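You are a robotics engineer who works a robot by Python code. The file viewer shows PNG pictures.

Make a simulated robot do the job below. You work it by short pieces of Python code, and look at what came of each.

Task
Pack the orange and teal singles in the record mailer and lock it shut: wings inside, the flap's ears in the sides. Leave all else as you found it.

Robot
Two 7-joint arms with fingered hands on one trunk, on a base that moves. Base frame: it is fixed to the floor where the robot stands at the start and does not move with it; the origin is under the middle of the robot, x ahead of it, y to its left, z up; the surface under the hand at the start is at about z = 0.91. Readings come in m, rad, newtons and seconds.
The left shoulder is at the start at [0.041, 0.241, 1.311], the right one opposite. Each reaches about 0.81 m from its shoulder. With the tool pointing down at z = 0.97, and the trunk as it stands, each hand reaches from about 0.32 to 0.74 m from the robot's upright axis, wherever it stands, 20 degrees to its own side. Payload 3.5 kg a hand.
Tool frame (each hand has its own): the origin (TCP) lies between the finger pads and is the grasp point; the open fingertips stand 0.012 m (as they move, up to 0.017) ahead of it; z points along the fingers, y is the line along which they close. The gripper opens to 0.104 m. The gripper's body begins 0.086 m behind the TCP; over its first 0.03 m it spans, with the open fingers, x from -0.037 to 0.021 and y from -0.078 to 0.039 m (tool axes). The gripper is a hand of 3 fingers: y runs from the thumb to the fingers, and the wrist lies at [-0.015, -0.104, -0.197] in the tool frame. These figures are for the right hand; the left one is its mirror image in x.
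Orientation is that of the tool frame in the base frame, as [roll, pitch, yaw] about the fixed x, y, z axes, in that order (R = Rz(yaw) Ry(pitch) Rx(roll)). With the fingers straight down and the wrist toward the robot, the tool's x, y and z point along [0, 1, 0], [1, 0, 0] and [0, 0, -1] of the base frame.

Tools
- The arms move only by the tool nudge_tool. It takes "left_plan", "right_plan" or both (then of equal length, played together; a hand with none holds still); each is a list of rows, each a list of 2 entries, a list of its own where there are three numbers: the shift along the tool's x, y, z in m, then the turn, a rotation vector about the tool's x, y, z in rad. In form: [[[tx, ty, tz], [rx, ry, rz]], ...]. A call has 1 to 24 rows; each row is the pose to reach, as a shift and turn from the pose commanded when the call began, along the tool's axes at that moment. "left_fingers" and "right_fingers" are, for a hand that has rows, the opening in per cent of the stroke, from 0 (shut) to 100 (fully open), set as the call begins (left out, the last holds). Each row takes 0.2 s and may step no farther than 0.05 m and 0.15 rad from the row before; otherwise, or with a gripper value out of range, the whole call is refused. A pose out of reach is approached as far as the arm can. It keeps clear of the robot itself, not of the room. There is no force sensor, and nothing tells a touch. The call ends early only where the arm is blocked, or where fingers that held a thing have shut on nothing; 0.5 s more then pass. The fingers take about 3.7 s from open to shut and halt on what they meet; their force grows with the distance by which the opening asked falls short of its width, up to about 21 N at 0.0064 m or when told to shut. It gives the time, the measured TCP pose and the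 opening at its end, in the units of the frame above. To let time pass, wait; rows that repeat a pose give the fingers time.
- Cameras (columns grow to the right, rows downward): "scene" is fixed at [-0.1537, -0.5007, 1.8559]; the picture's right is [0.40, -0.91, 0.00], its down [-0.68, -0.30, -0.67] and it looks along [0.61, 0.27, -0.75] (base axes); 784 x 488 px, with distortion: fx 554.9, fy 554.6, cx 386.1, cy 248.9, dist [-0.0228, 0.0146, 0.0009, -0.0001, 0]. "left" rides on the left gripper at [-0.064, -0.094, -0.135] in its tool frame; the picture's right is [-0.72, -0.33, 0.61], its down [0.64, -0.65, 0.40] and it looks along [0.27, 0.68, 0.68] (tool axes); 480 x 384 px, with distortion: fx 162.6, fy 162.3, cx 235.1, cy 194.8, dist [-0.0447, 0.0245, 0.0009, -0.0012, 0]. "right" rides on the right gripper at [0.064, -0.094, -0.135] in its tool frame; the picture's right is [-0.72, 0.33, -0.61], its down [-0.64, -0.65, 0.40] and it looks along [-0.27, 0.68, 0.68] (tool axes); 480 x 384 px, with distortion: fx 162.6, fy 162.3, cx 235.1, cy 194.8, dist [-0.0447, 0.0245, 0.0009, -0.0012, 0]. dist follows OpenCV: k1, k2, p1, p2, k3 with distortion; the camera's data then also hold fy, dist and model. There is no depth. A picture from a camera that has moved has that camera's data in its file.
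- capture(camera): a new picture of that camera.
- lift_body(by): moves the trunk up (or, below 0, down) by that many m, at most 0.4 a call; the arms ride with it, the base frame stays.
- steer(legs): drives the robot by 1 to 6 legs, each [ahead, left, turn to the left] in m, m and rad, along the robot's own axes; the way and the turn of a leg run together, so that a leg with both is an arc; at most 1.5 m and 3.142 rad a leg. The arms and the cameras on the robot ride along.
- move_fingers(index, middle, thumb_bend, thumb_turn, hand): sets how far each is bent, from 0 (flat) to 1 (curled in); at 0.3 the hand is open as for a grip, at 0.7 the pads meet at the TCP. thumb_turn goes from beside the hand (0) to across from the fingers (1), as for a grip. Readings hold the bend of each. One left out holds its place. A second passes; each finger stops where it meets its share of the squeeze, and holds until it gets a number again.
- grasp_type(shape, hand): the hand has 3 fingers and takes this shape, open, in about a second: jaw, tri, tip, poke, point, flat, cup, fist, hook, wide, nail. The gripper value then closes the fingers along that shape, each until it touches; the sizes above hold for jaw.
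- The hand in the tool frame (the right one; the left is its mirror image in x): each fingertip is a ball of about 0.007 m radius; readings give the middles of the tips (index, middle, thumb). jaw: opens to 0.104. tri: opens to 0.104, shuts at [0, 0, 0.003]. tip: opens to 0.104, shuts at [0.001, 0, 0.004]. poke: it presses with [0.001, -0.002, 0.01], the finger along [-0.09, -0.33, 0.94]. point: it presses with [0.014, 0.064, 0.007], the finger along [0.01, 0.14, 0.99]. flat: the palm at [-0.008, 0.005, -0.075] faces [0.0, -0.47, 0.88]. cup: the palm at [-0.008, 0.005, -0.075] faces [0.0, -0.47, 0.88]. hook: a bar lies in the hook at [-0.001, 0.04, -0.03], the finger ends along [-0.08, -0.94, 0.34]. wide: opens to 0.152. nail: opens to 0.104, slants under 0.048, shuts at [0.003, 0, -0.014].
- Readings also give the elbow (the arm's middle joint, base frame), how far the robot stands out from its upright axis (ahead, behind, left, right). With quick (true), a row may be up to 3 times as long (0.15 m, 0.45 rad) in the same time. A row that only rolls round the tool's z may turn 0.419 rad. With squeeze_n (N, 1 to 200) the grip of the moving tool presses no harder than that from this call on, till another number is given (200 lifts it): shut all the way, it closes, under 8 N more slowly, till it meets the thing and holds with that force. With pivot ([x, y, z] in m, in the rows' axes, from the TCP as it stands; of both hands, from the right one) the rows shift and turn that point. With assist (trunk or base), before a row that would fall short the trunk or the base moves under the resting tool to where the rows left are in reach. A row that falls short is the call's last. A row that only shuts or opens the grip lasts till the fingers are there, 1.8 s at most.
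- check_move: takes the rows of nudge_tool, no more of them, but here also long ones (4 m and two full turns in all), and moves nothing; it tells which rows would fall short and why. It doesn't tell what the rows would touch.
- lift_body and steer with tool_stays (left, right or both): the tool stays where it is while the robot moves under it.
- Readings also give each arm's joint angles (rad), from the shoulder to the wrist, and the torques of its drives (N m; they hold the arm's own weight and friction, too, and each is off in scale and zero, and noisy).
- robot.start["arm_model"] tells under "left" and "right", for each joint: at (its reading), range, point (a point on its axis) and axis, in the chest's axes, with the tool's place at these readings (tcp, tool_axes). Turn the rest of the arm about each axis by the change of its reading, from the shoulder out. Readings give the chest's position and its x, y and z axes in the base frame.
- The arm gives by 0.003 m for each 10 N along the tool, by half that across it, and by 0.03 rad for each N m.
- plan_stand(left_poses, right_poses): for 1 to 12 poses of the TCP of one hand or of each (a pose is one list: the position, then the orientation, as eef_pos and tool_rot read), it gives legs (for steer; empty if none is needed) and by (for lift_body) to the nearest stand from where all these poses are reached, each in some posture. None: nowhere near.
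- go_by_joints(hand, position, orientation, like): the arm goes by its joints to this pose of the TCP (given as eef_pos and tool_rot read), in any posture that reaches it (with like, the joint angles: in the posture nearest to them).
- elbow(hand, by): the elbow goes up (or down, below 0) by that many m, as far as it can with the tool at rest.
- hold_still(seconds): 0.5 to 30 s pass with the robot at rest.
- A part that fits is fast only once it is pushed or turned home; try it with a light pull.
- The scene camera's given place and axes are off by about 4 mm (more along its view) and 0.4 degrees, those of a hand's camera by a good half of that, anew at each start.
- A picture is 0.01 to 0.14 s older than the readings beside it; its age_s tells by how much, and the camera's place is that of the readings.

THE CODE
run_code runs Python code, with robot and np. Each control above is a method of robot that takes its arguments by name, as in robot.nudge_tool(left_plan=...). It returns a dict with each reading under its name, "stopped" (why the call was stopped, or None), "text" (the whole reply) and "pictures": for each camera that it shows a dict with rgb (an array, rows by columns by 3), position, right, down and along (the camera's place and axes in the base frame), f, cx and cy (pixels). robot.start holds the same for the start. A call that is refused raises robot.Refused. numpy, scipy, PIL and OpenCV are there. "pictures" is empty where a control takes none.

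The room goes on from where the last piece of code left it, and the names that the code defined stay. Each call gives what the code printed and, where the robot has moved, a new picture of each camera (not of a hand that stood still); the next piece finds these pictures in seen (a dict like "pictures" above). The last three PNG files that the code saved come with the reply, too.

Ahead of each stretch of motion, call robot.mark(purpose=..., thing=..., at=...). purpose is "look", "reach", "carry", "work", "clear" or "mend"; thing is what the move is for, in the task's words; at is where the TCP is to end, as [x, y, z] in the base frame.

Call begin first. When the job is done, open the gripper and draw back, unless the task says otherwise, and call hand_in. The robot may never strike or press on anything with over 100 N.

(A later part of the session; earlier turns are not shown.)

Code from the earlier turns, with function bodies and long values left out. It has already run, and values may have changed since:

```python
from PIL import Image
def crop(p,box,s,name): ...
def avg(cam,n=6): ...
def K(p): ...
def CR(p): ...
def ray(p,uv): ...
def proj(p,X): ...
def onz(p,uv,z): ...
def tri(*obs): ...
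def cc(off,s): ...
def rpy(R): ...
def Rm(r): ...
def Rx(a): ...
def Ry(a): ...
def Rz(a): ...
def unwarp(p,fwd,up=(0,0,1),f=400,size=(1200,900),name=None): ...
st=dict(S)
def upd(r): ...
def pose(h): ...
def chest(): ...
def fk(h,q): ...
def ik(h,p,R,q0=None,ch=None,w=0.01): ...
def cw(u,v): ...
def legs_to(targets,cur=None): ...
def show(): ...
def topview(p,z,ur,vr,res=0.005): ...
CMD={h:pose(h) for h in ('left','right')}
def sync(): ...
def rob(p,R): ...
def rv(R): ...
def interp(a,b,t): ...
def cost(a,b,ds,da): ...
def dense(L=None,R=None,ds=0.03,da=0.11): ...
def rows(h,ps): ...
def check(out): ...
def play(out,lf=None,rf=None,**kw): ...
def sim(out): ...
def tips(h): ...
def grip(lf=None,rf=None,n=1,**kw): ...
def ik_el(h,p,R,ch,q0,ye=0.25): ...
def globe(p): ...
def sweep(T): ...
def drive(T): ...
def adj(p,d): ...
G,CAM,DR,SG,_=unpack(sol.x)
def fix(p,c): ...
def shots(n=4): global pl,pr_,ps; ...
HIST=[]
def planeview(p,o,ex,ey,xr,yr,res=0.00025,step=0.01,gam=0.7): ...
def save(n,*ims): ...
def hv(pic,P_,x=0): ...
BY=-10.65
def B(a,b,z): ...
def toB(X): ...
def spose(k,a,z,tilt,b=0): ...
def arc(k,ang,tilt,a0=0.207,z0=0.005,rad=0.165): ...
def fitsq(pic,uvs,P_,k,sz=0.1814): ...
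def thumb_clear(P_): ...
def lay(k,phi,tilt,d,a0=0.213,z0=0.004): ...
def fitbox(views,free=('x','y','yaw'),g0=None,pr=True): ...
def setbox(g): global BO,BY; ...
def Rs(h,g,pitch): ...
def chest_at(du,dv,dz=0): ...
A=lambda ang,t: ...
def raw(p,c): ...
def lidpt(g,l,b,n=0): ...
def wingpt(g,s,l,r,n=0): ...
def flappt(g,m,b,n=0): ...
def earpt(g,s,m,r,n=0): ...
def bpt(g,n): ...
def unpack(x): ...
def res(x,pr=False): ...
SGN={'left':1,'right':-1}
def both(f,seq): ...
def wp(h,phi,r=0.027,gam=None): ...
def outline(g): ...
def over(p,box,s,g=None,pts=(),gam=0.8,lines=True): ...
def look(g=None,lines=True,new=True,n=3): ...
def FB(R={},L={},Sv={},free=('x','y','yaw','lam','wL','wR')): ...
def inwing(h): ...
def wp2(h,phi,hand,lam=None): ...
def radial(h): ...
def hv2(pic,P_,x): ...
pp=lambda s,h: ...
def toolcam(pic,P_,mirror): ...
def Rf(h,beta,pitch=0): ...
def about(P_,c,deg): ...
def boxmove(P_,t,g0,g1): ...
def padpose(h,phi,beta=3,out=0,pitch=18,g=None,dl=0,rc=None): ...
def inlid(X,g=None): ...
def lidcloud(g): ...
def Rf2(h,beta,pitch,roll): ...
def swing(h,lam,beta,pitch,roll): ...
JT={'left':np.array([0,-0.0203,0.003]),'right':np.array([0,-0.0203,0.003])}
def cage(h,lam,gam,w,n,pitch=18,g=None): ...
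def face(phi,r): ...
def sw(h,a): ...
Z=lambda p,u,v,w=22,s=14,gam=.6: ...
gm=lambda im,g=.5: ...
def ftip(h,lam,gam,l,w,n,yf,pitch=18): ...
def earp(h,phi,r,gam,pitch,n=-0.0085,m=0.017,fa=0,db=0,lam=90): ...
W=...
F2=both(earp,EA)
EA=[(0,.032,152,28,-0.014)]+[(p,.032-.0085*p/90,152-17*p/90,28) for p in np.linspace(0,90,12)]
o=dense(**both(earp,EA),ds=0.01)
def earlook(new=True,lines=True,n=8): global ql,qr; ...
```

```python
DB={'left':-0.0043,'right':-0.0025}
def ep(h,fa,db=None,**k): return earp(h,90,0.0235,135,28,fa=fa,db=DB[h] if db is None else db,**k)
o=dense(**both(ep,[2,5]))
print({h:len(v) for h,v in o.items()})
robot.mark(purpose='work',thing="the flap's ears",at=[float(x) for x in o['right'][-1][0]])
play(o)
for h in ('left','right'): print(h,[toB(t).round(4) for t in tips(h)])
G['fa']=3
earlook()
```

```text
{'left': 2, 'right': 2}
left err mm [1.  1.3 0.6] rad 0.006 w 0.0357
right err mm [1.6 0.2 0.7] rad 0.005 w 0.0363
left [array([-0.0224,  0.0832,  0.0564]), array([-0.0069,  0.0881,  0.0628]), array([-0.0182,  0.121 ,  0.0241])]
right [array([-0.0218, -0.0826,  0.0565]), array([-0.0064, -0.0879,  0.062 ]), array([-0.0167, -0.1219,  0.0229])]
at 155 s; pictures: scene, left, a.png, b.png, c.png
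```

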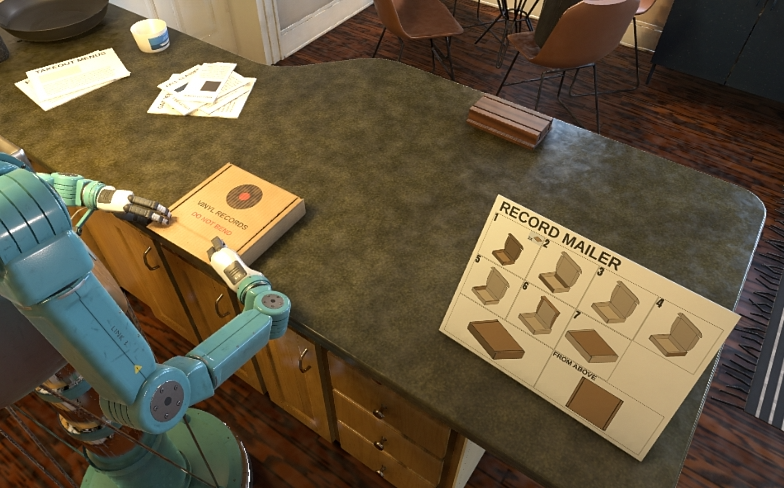

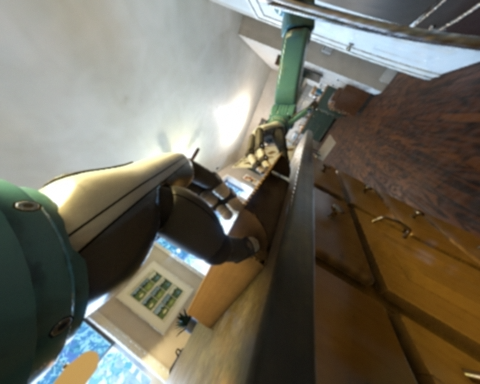

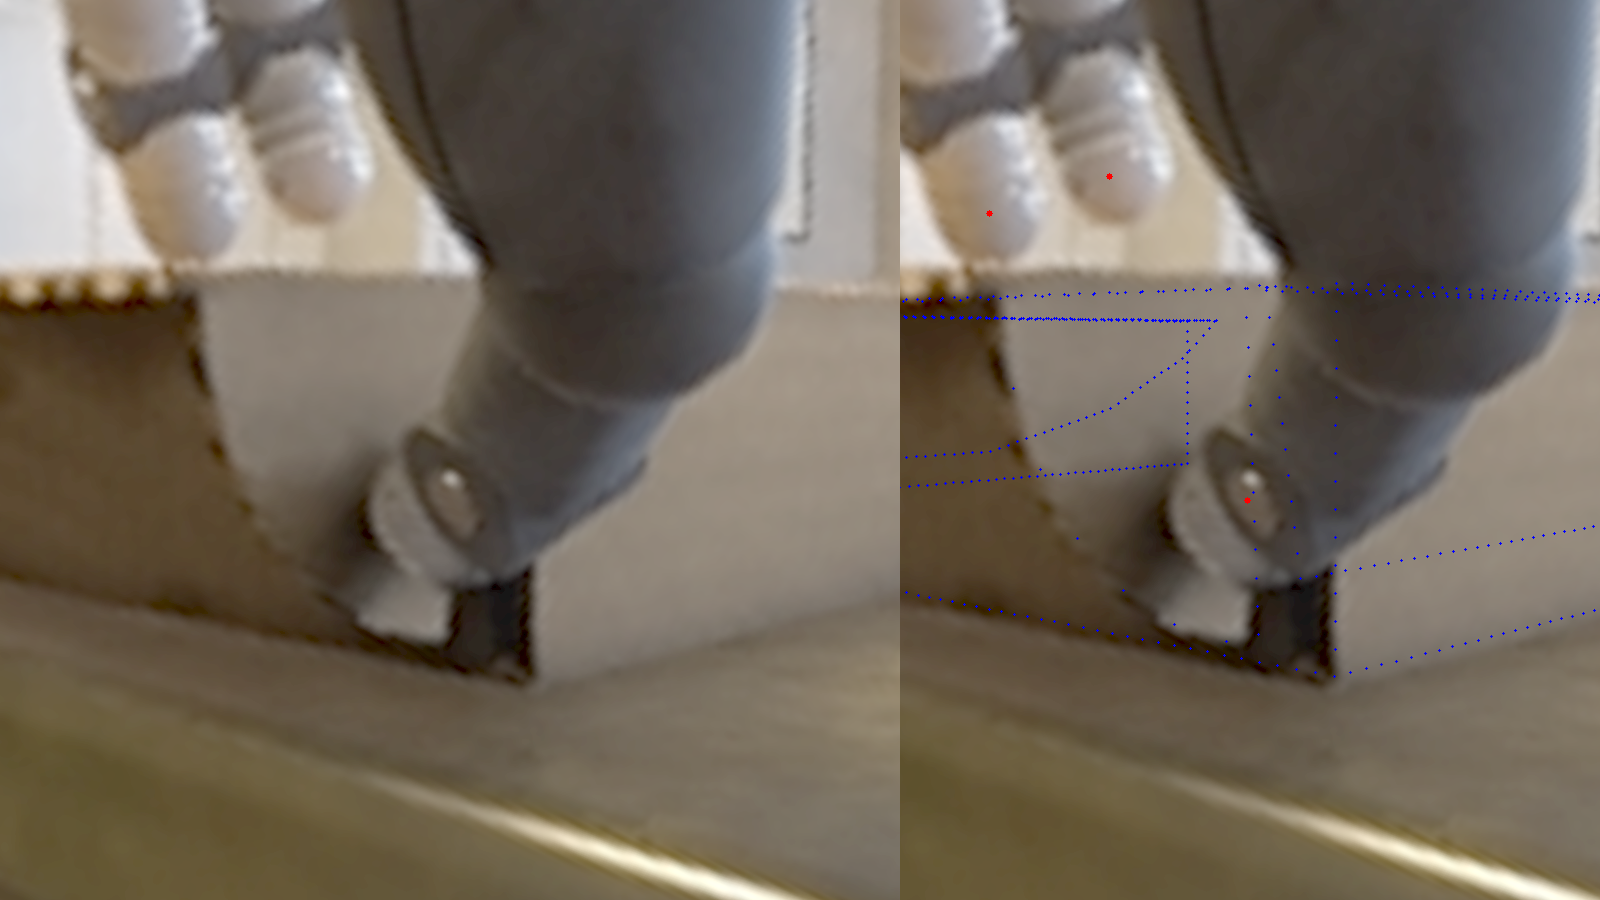

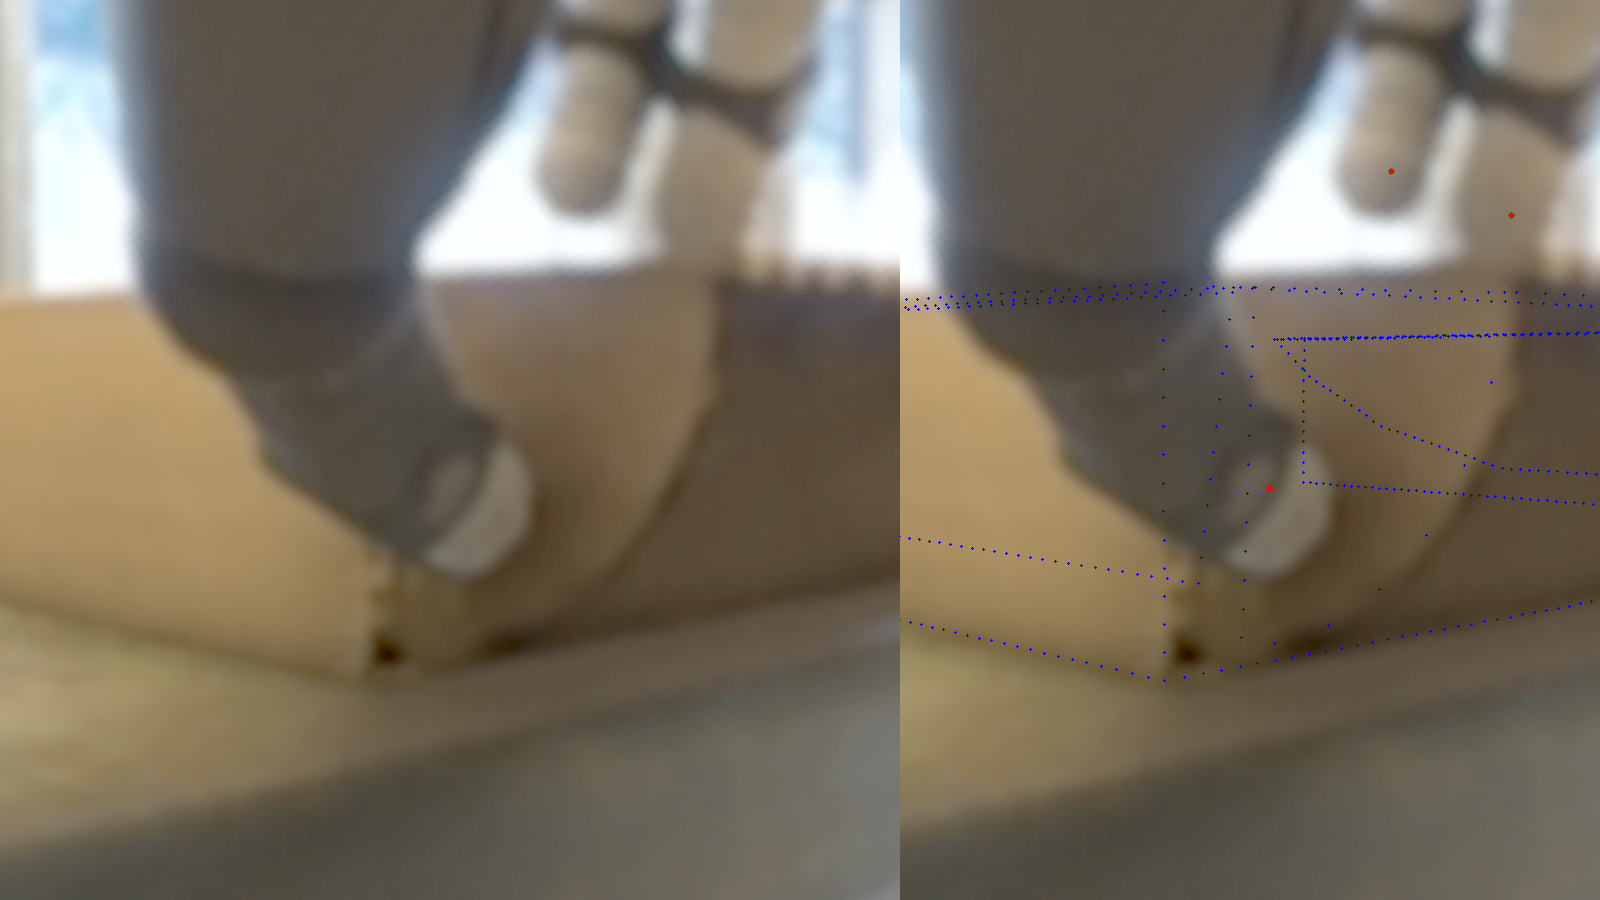

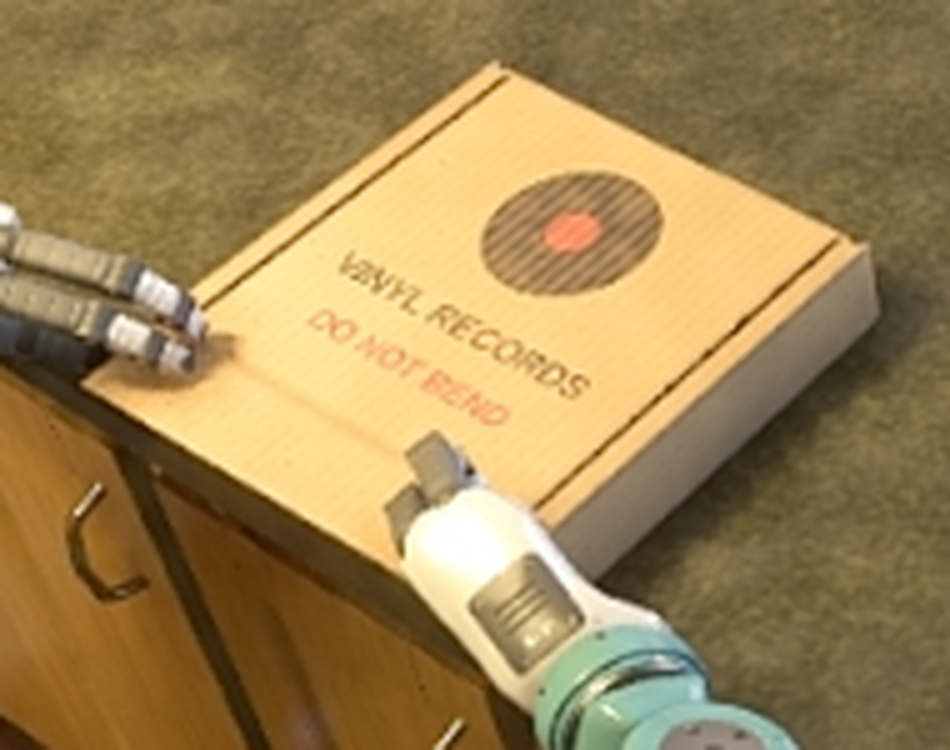

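```python
def sh(h,da=0,db=0,dz=0,base=None):
    p,R=base or CMD[h]
    return p+Rz(BY)@[da,SGN[h]*db,dz],R
o=dense(L=[sh('left',-.003,0,-.002),sh('left',-.004,0,-.0055)],R=[sh('right',-.003,0,-.002),sh('right',-.004,0,-.005)])
robot.mark(purpose='work',thing="the flap's ears",at=[float(x) for x in o['right'][-1][0]])
play(o)
for h in ('left','right'): print(h,[toB(t).round(4) for t in tips(h)])
G['fa']=11
earlook()
```

```text
left err mm [1.5 1.6 2.5] rad 0.009 w 0.0374
right err mm [ 1.2 -1.7  2.2] rad 0.005 w 0.0365
left [array([-0.0263,  0.0831,  0.0546]), array([-0.0105,  0.0887,  0.0594]), array([-0.0207,  0.1218,  0.0187])]
right [array([-0.026 , -0.0846,  0.0539]), array([-0.0106, -0.0898,  0.0585]), array([-0.0201, -0.125 ,  0.0195])]
at 156 s; pictures: scene, right, left, a.png, b.png, c.png
```

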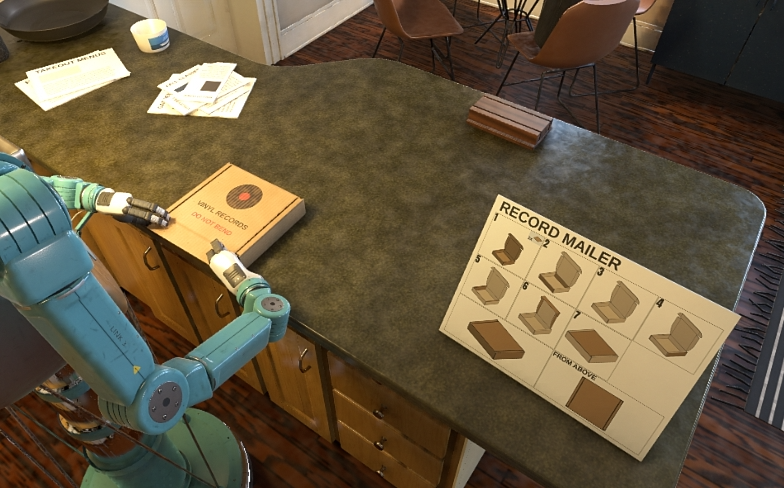

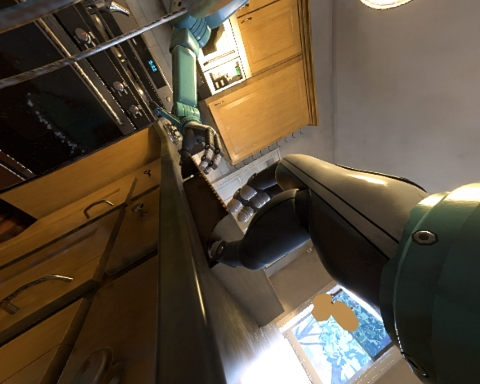

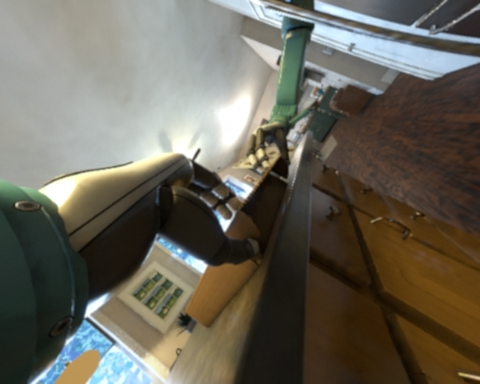

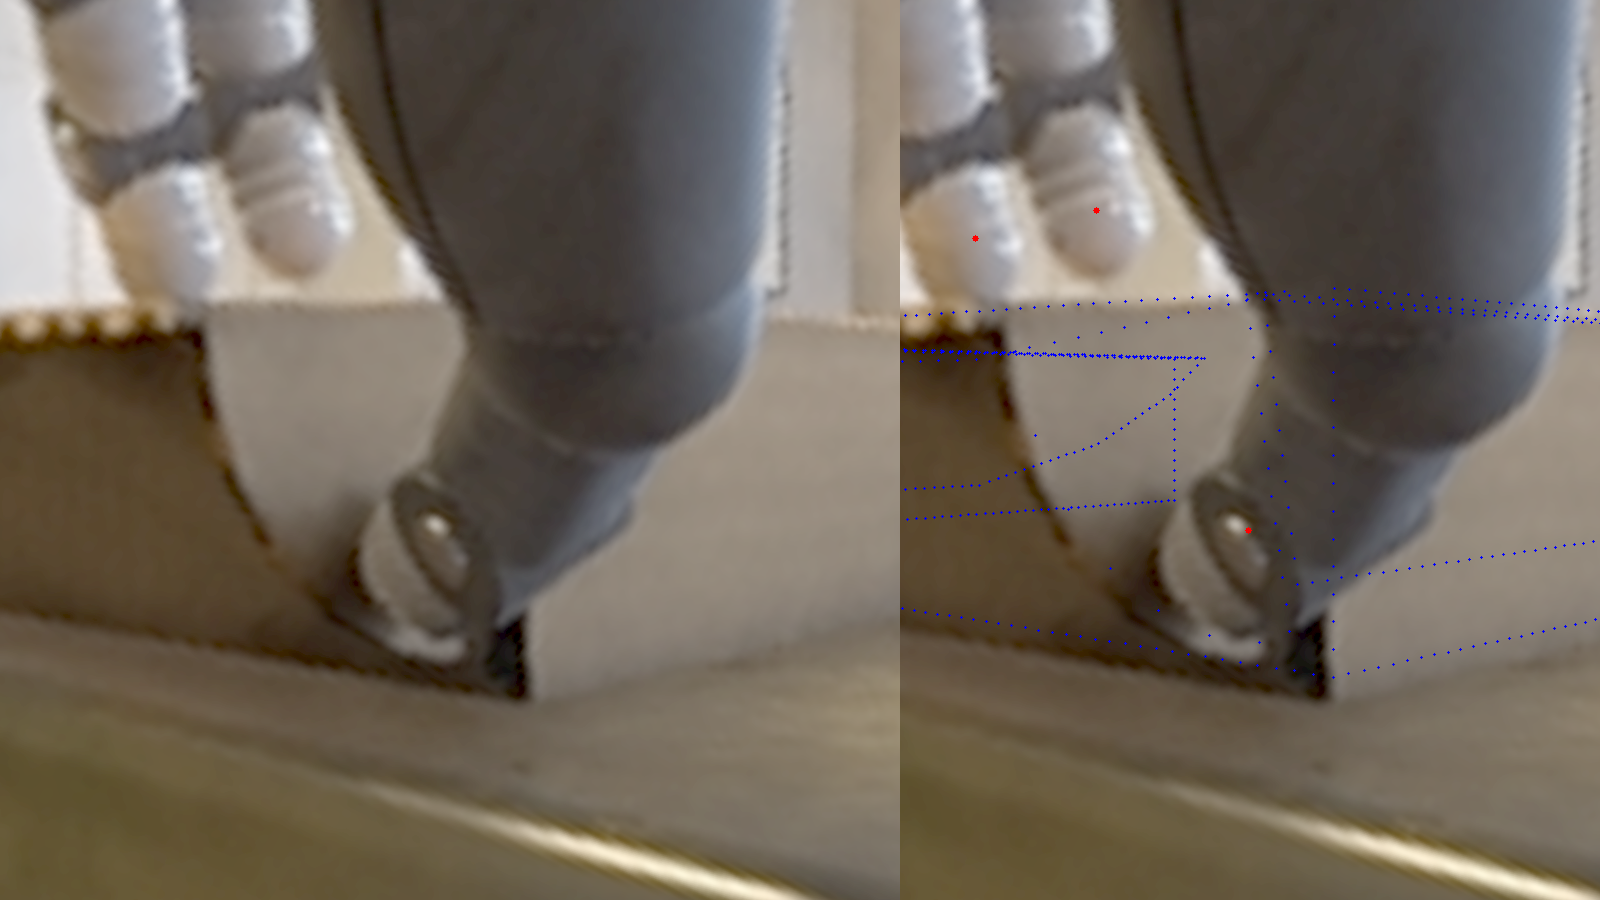

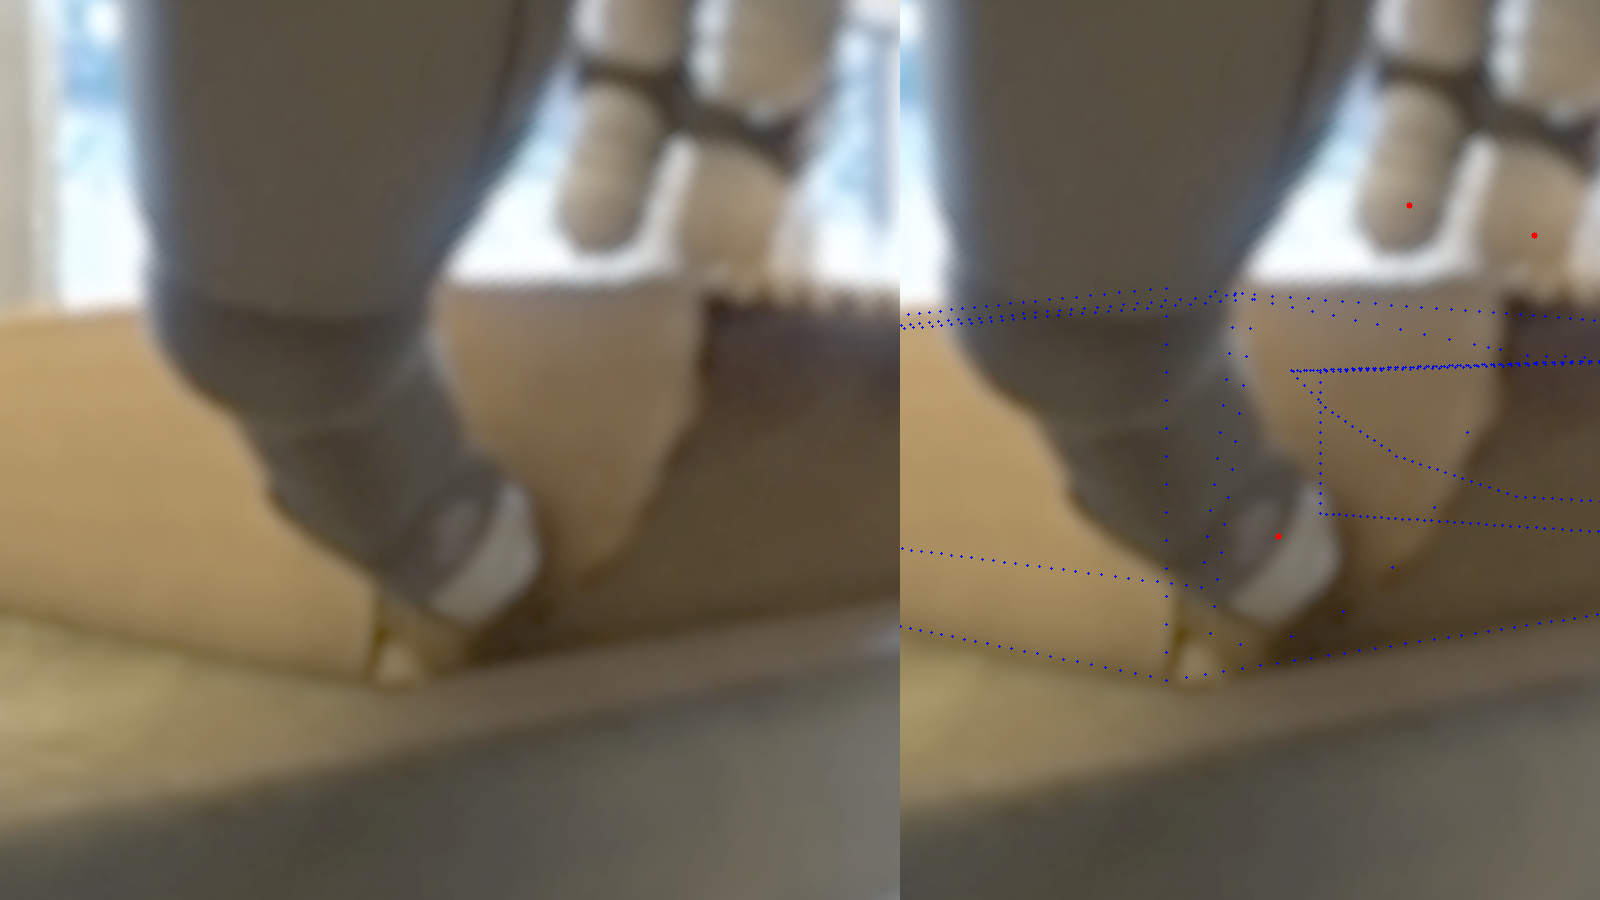

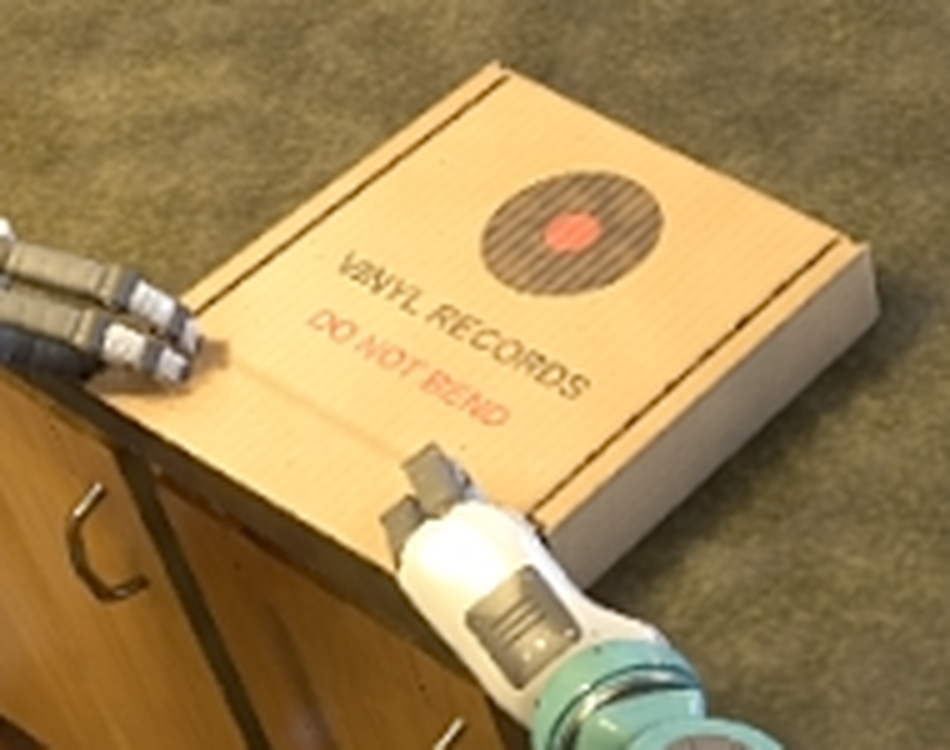

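```python
shots(24)
q1=unwarp(pr_,B(-0.012,.118,.025)-pr_['position'],f=2200,size=(700,700));q2=unwarp(pl,B(-0.012,-.118,.025)-pl['position'],f=2200,size=(700,700))
save('a.png',over(q1,(0,0,700,700),1,lines=False,gam=.45),over(q2,(0,0,700,700),1,lines=False,gam=.45))
import cv2
def rl(img,sig,it=30):
    x=(img.astype(np.float32)/255)**2.2+1e-4;y=x.copy()
    for i in range(it):
        y*=cv2.GaussianBlur(x/cv2.GaussianBlur(y,(0,0),sig),(0,0),sig)
    return (np.clip(y,0,1)**(1/2.2)*255).astype(img.dtype)
p2=dict(pl,rgb=rl(pl['rgb'],0.9,25))
q=unwarp(p2,B(-0.012,.118,.022)-pl['position'],f=1500,size=(700,700))
q0=unwarp(pl,B(-0.012,.118,.022)-pl['position'],f=1500,size=(700,700))
save('b.png',over(q0,(0,0,700,700),1,lines=False,gam=.5),over(q,(0,0,700,700),1,lines=False,gam=.5))
```

```text
at 156 s; pictures: a.png, b.png
```

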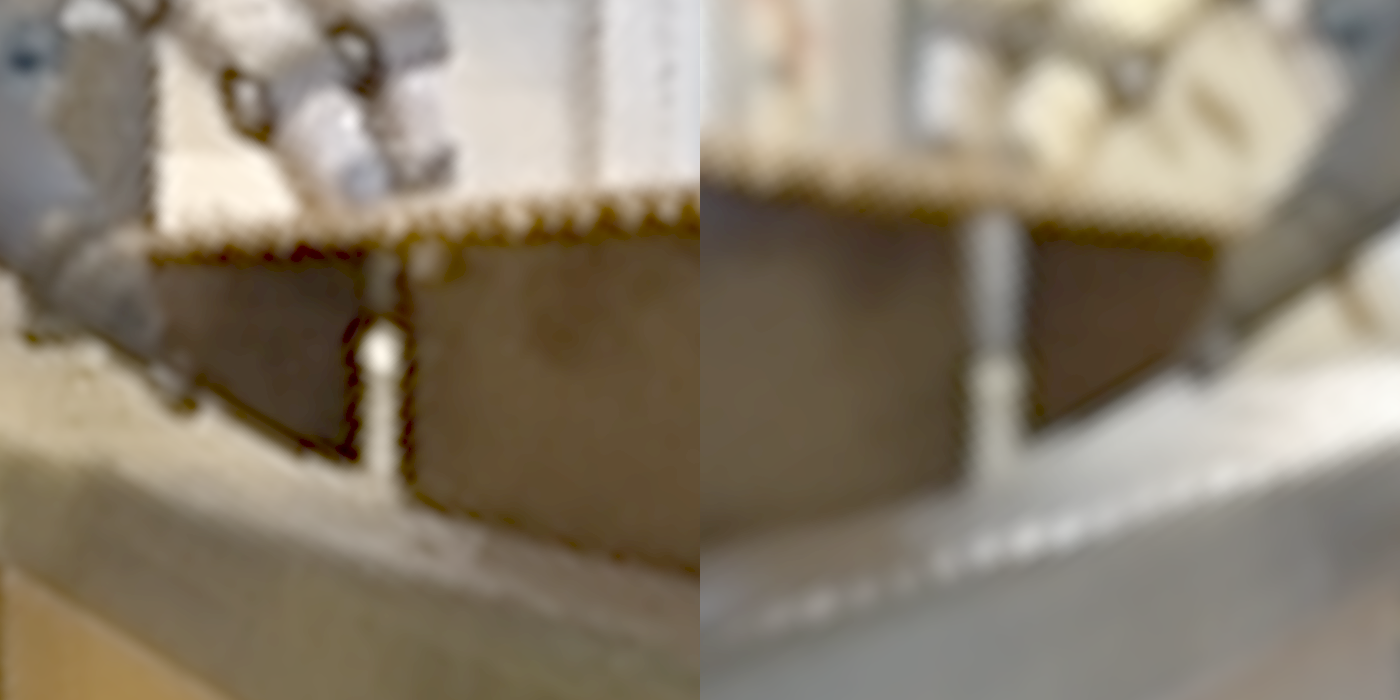

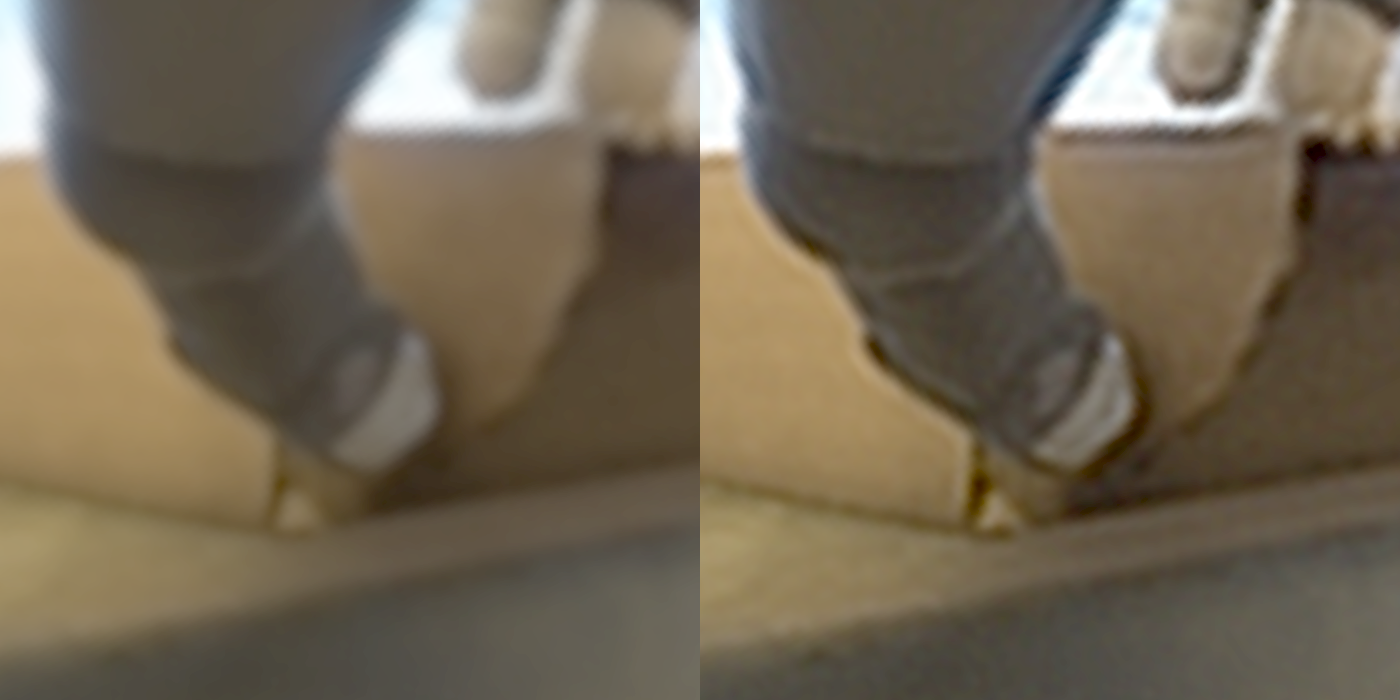

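```python
def rot_thumb(h,dg,base=None,dp=0):
    p,R=base or CMD[h];c=p+R@JT[h];Q=Rz(BY)@Rx(SGN[h]*dg)@Ry(-dp)@Rz(-BY)
    return c+Q@(p-c),Q@R
def ptips(h,P):
    p,R=pose(h);T=(np.array(tips(h))-p)@R
    return [toB(P[0]+P[1]@t).round(4) for t in T]
PL=sh('left',0,0,-.001,rot_thumb('left',4));PR=sh('right',0,-.0012,-.001,rot_thumb('right',4))
print(ptips('left',CMD['left']),ptips('left',PL));print(ptips('right',CMD['right']),ptips('right',PR))
assert ptips('left',PL)[0][2]<ptips('left',CMD['left'])[0][2]-.002 and ptips('right',PR)[0][2]<ptips('right',CMD['right'])[0][2]-.002
o=dense(L=[PL],R=[PR],da=0.04)
robot.mark(purpose='work',thing="the flap's ears",at=[float(x) for x in o['right'][-1][0]])
play(o)
for h in ('left','right'): print(h,[toB(t).round(4) for t in tips(h)])
def earlook2(new=True,n=12):
    global qr,ql,q1,q2
    if new:shots(n)
    qr=unwarp(pr_,B(-0.012,-.118,.024)-pr_['position'],f=1500,size=(800,700));ql=unwarp(dict(pl,rgb=rl(pl['rgb'],0.9,12)),B(-0.012,.118,.024)-pl['position'],f=1500,size=(800,700))
    q1=unwarp(pr_,B(-0.012,.118,.025)-pr_['position'],f=2200,size=(700,600));q2=unwarp(dict(pl,rgb=rl(pl['rgb'],0.9,12)),B(-0.012,-.118,.025)-pl['position'],f=2200,size=(700,600))
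    save('a.png',over(ql,(0,0,800,700),1,lines=False,gam=.5),over(qr,(0,0,800,700),1,lines=False,gam=.45))
    save('b.png',over(q1,(0,0,700,600),1,lines=False,gam=.45),over(q2,(0,0,700,600),1,lines=False,gam=.45))
    save('c.png',over(ps,(130,150,320,300),5,lines=False))
earlook2()
```

```text
[array([-0.0274,  0.0812,  0.0519]), array([-0.0116,  0.0868,  0.0567]), array([-0.022 ,  0.1202,  0.0163])] [array([-0.0274,  0.0789,  0.0481]), array([-0.0116,  0.0841,  0.0532]), array([-0.022 ,  0.1203,  0.0153])]
[array([-0.0275, -0.0832,  0.0518]), array([-0.012 , -0.0884,  0.0563]), array([-0.0215, -0.1234,  0.0173])] [array([-0.0275, -0.0797,  0.048 ]), array([-0.012 , -0.0846,  0.0529]), array([-0.0215, -0.1223,  0.0163])]
left err mm [0.4 3.1 3.4] rad 0.014 w 0.0386
right err mm [ 0.2 -1.7  4.6] rad 0.009 w 0.0373
left [array([-0.0266,  0.0824,  0.0513]), array([-0.0118,  0.0874,  0.057 ]), array([-0.0242,  0.1248,  0.0192])]
right [array([-0.0273, -0.0825,  0.0517]), array([-0.0116, -0.0863,  0.0577]), array([-0.0214, -0.1231,  0.0202])]
at 158 s; pictures: scene, right, left, a.png, b.png, c.png
```

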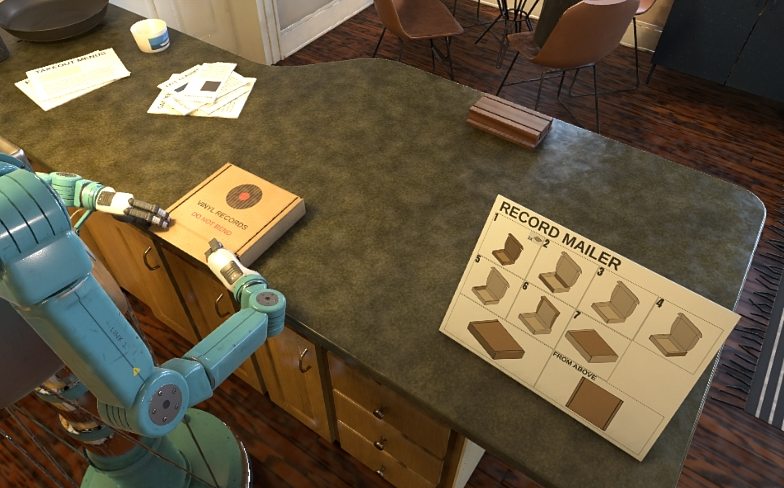

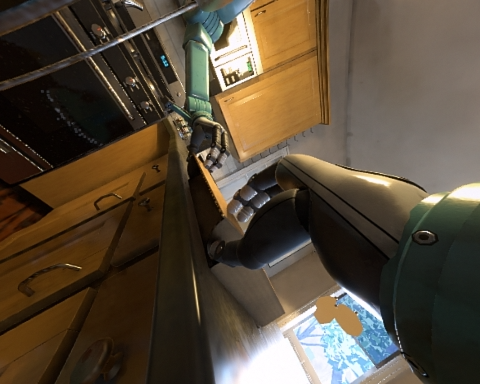

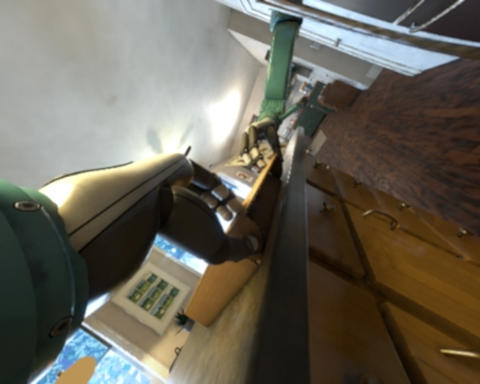

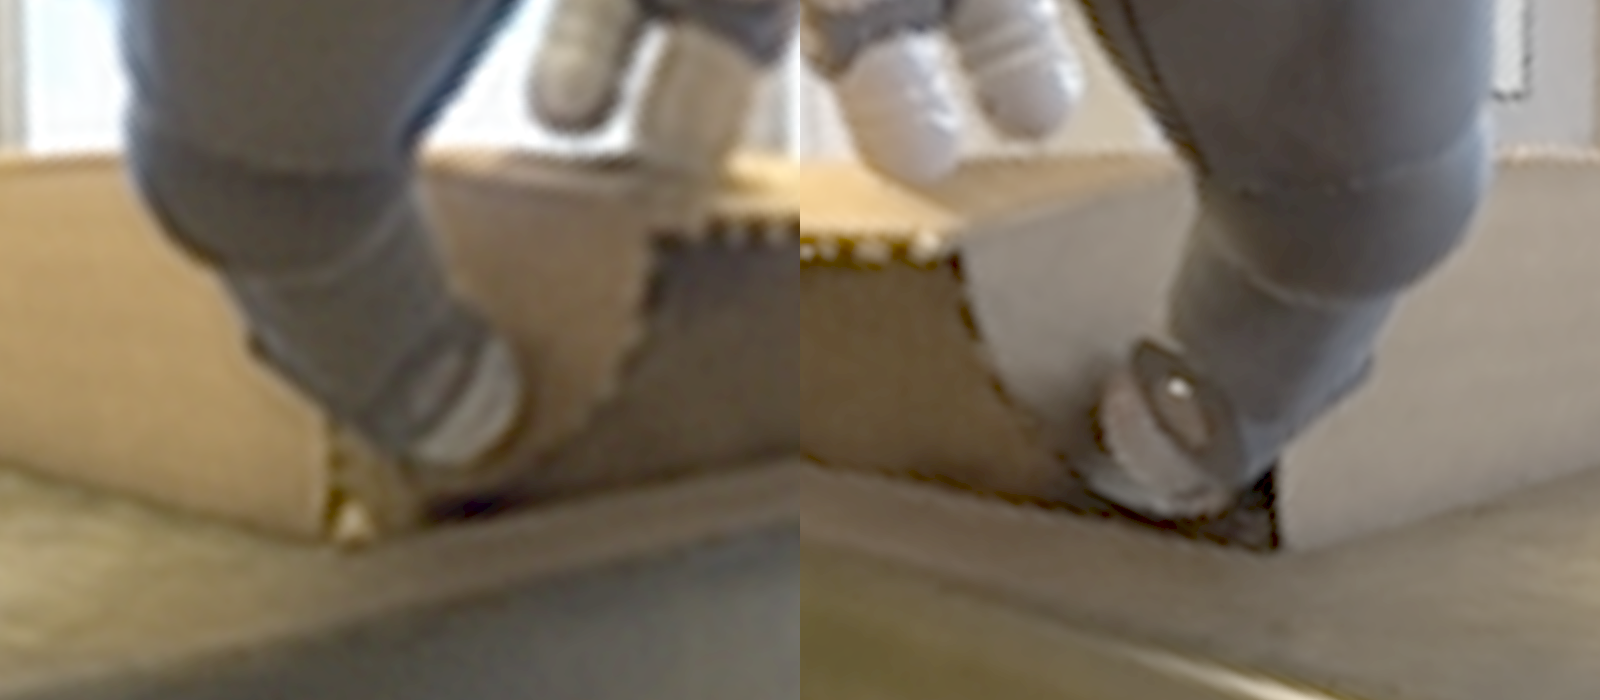

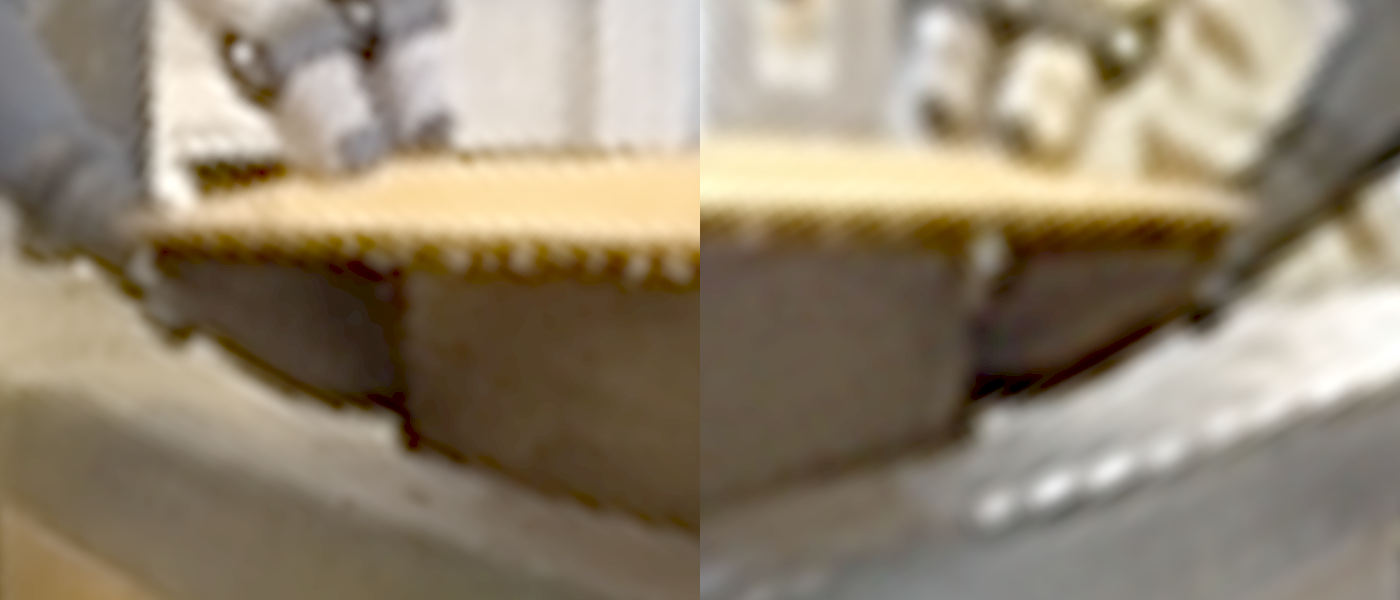

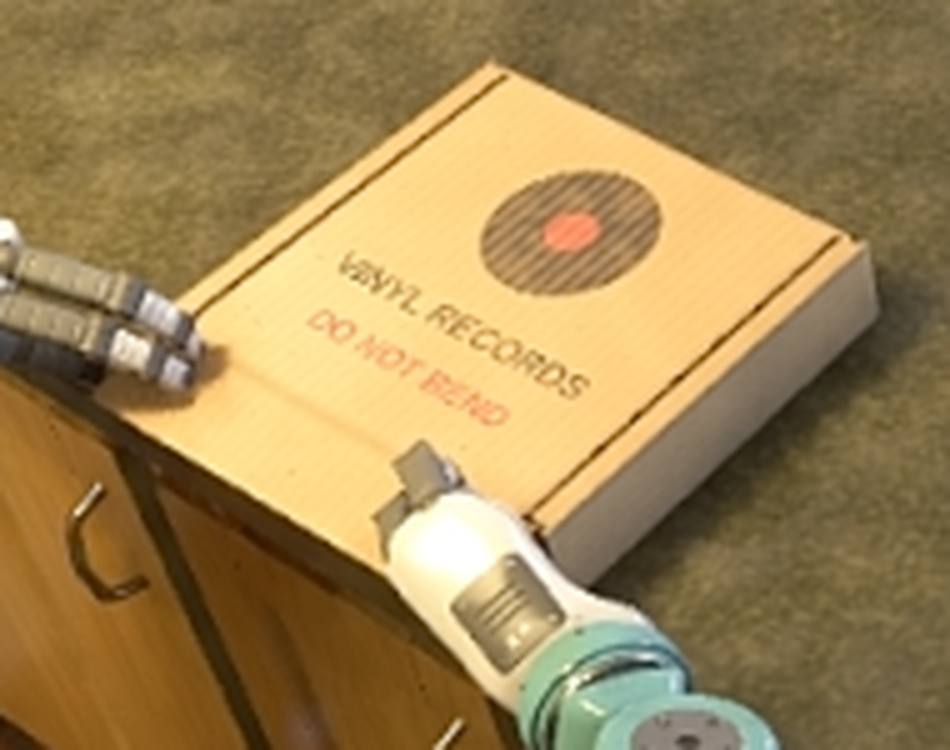

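```python
def cz(p,s,dec,f=3000,sz=(520,420),gain=1.6,gam=.6):
    p=dict(p,rgb=rl(p['rgb'],0.9,dec)) if dec else p
    q=unwarp(p,B(-0.008,s*.115,.010)-p['position'],f=f,size=sz)
    return (255*np.clip(q['rgb']/255*gain,0,1)**gam).astype(np.uint8)
print(len(HIST))
Hs=[HIST[-4],HIST[-2],HIST[-1]]
Image.fromarray(np.vstack([np.hstack([cz(H[0],1,20) for H in Hs]),np.hstack([cz(H[1],-1,0,gain=3) for H in Hs])])).save('a.png')
for H in HIST[-5:]: print([k for k in H[3] if 'torq' in k],np.round(H[3].get('left_joint_torque',H[3].get('left_torques',0)),1))
print(list(st))
```

```text
30
['left_joint torques', 'right_joint torques'] 0
['left_joint torques', 'right_joint torques'] 0
['left_joint torques', 'right_joint torques'] 0
['left_joint torques', 'right_joint torques'] 0
['left_joint torques', 'right_joint torques'] 0
['stopped', 'text', 'clock', 'left_eef_pos', 'left_tool_rot', 'left_width', 'left_shape', 'left_bend', 'left_fingertips', 'left_joint angles', 'left_joint torques', 'left_elbow', 'right_eef_pos', 'right_tool_rot', 'right_width', 'right_shape', 'right_bend', 'right_fingertips', 'right_joint angles', 'right_joint torques', 'right_elbow', 'trunk travel left (down, up)', 'robot x, y, heading', 'stands out', 'chest position', 'chest axes', 'pictures', 'arm_model', 'stopped in leg 1', "left joints allow a turn about the tool's z of", 'cut short', "right joints allow a turn about the tool's z of"]
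at 158 s; pictures: a.png
```

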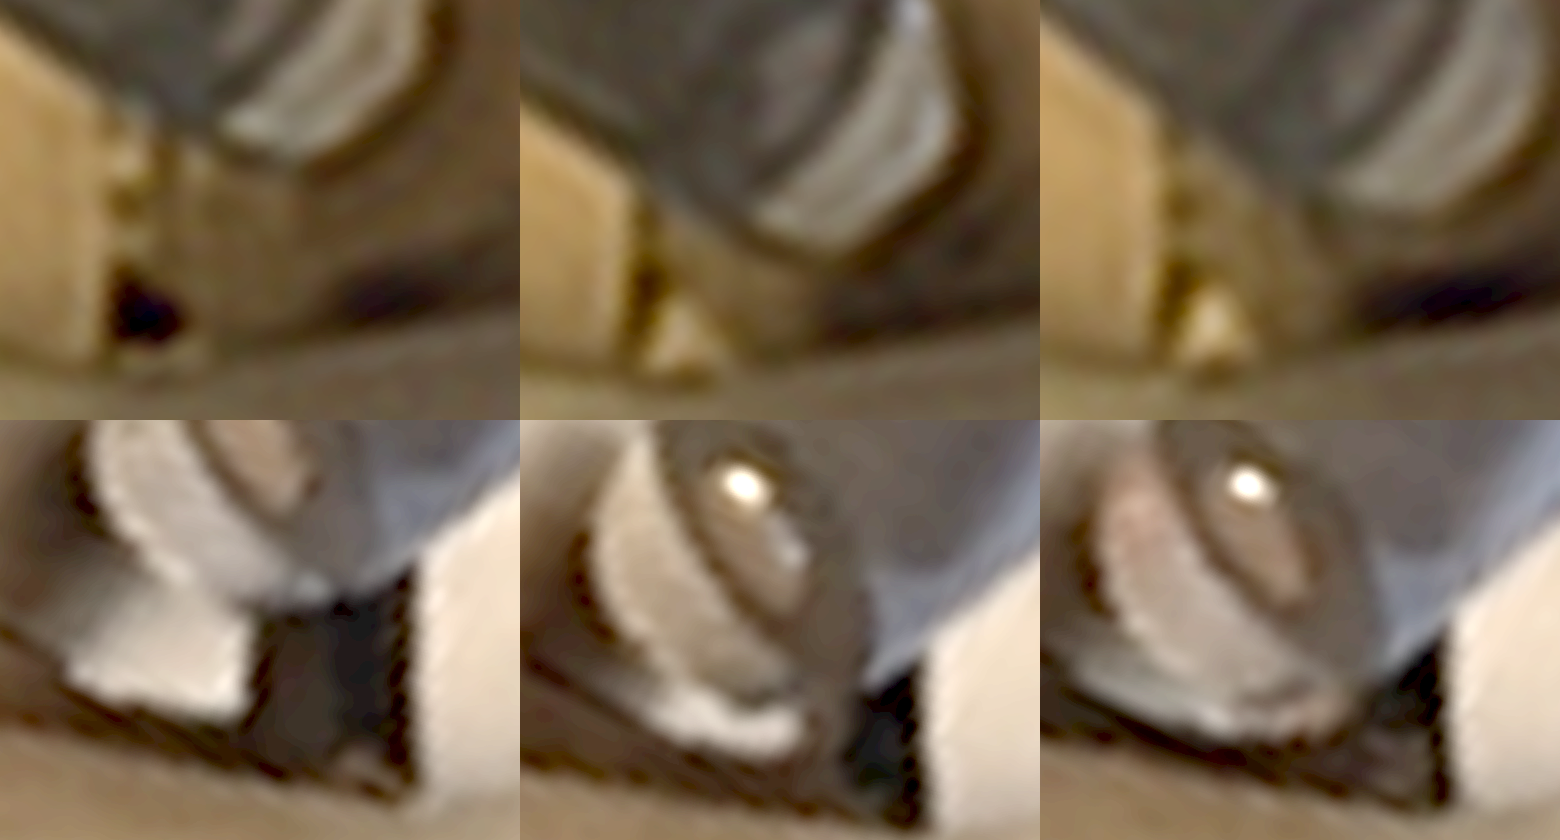

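```python
for H in HIST[-6:]:
    s=H[3];print(s['clock'],s['left_bend'],s['right_bend'])
    print('   ',np.round(s['left_joint torques'],1),np.round(s['right_joint torques'],1))
print(st['text'])
for h in ('left','right'):
    p,R=pose(h);print(((np.array(tips(h))-p)@R).round(4),(Rz(-BY)@R).round(2))
```

```text
154.2 [0.57, 0.56, 0.55, 1.0] [0.56, 0.56, 0.55, 1.0]
    [5.2 3.6 2.3 3.  0.5 0.4 0.2] [ 4.7  1.3  0.9  5.   0.8 -0.3 -0. ]
154.2 [0.57, 0.56, 0.55, 1.0] [0.56, 0.56, 0.55, 1.0]
    [5.2 3.6 2.3 3.  0.5 0.4 0.2] [ 4.7  1.3  0.9  5.   0.8 -0.3 -0. ]
155.1 [0.57, 0.56, 0.57, 1.0] [0.56, 0.56, 0.56, 1.0]
    [5.6 2.8 2.4 2.8 0.5 0.4 0.2] [ 4.7  1.2  1.1  4.8  0.9 -0.3 -0. ]
156.1 [0.55, 0.56, 0.56, 1.0] [0.55, 0.56, 0.56, 1.0]
    [3.1 3.1 1.5 1.9 0.1 0.3 0.2] [ 3.8  1.8  0.8  3.7  0.5 -0.5 -0. ]
156.1 [0.55, 0.56, 0.56, 1.0] [0.55, 0.56, 0.56, 1.0]
    [3.1 3.1 1.5 1.9 0.1 0.3 0.2] [ 3.8  1.8  0.8  3.7  0.5 -0.5 -0. ]
157.1 [0.56, 0.56, 0.53, 1.0] [0.56, 0.56, 0.56, 1.0]
    [ 3.7  3.2  1.   1.5 -0.1  0.1  0.1] [ 2.6  1.8  0.   3.4 -0.1  0.  -0. ]
clock: 157.1
left_eef_pos: [0.4338, 0.3227, 0.95]
left_tool_rot: [2.349, -0.364, 0.171]
left_width: 0.0386
left_shape: jaw
left_bend: [0.56, 0.56, 0.53, 1.0]
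left_fingertips: [[-0.0048, 0.0259, 0.0042], [0.0118, 0.0258, 0.0045], [-0.0009, -0.0272, 0.0014]]
left_joint angles: [0.033, 0.653, -0.733, 1.501, -0.583, 0.658, 0.579]
left_joint torques: [3.73, 3.16, 1.05, 1.49, -0.1, 0.09, 0.1]
left_elbow: [0.2088, 0.6823, 1.1657]
right_eef_pos: [0.399, 0.1152, 0.9517]
right_tool_rot: [2.356, 0.367, 2.635]
right_width: 0.0373
right_shape: jaw
right_bend: [0.56, 0.56, 0.56, 1.0]
right_fingertips: [[0.006, 0.0243, 0.0037], [-0.0111, 0.0253, 0.0049], [-0.0004, -0.027, 0.0036]]
right_joint angles: [-0.124, 0.36, -0.19, 1.463, 1.937, -1.04, -2.225]
right_joint torques: [2.56, 1.8, 0.03, 3.38, -0.09, 0.02, -0.03]
right_elbow: [0.0335, -0.0471, 1.1291]
left joints allow a turn about the tool's z of: [3.491, -1.745]
right joints allow a turn about the tool's z of: [2.793, -4.538]
trunk travel left (down, up): [-0.507, 0.247]
robot x, y, heading: [0.0821, 0.2913, -0.187]
stands out: [0.367, 0.24, 0.486, 0.405]
chest position: [0.0879, 0.2895, 1.4143]
chest axes: [[0.9826, -0.1848, -0.0201], [0.1848, 0.9828, 0.0], [0.0198, -0.0038, 0.9998]]
[[-0.0048  0.0259  0.0042]
 [ 0.0118  0.0258  0.0045]
 [-0.0009 -0.0272  0.0014]] [[ 0.88 -0.    0.47]
 [ 0.31 -0.75 -0.59]
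 [ 0.36  0.67 -0.66]]
[[ 0.006   0.0243  0.0037]
 [-0.0111  0.0253  0.0049]
 [-0.0004 -0.027   0.0036]] [[-0.88 -0.01  0.47]
 [ 0.31  0.75  0.58]
 [-0.36  0.66 -0.66]]
at 158 s; pictures: none, as the robot has not moved
```

```python
PL=sh('left',0,0,0,rot_thumb('left',4));PR=sh('right',0,-.0004,0,rot_thumb('right',4))
o=dense(L=[PL],R=[PR],da=0.025)
robot.mark(purpose='work',thing="the flap's ears",at=[float(x) for x in o['right'][-1][0]])
play(o,lf=42,rf=42)
for h in ('left','right'): print(h,[toB(t).round(4) for t in tips(h)],st[h+'_bend'],st[h+'_joint torques'])
earlook2()
def czs(n=3):
    Hs=HIST[-n:]
    Image.fromarray(np.vstack([np.hstack([cz(H[0],1,20) for H in Hs]),np.hstack([cz(H[1],-1,0,gain=3) for H in Hs])])).save('c.png')
czs(2)
```

```text
left err mm [-0.1  0.1  3.1] rad 0.014 w 0.0463
right err mm [-0.3 -0.4  1.7] rad 0.005 w 0.0464
left [array([-0.0283,  0.0727,  0.051 ]), array([-0.0131,  0.0794,  0.0566]), array([-0.0213,  0.1254,  0.0155])] [0.52, 0.53, 0.52, 1.0] [3.55, 3.87, 1.37, 1.41, -0.1, -0.06, 0.07]
right [array([-0.0281, -0.0735,  0.0498]), array([-0.013 , -0.0804,  0.055 ]), array([-0.0226, -0.1258,  0.0149])] [0.51, 0.53, 0.51, 1.0] [3.23, 2.09, 0.33, 2.93, -0.03, -0.05, -0.12]
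at 159 s; pictures: scene, right, left, a.png, b.png, c.png
```

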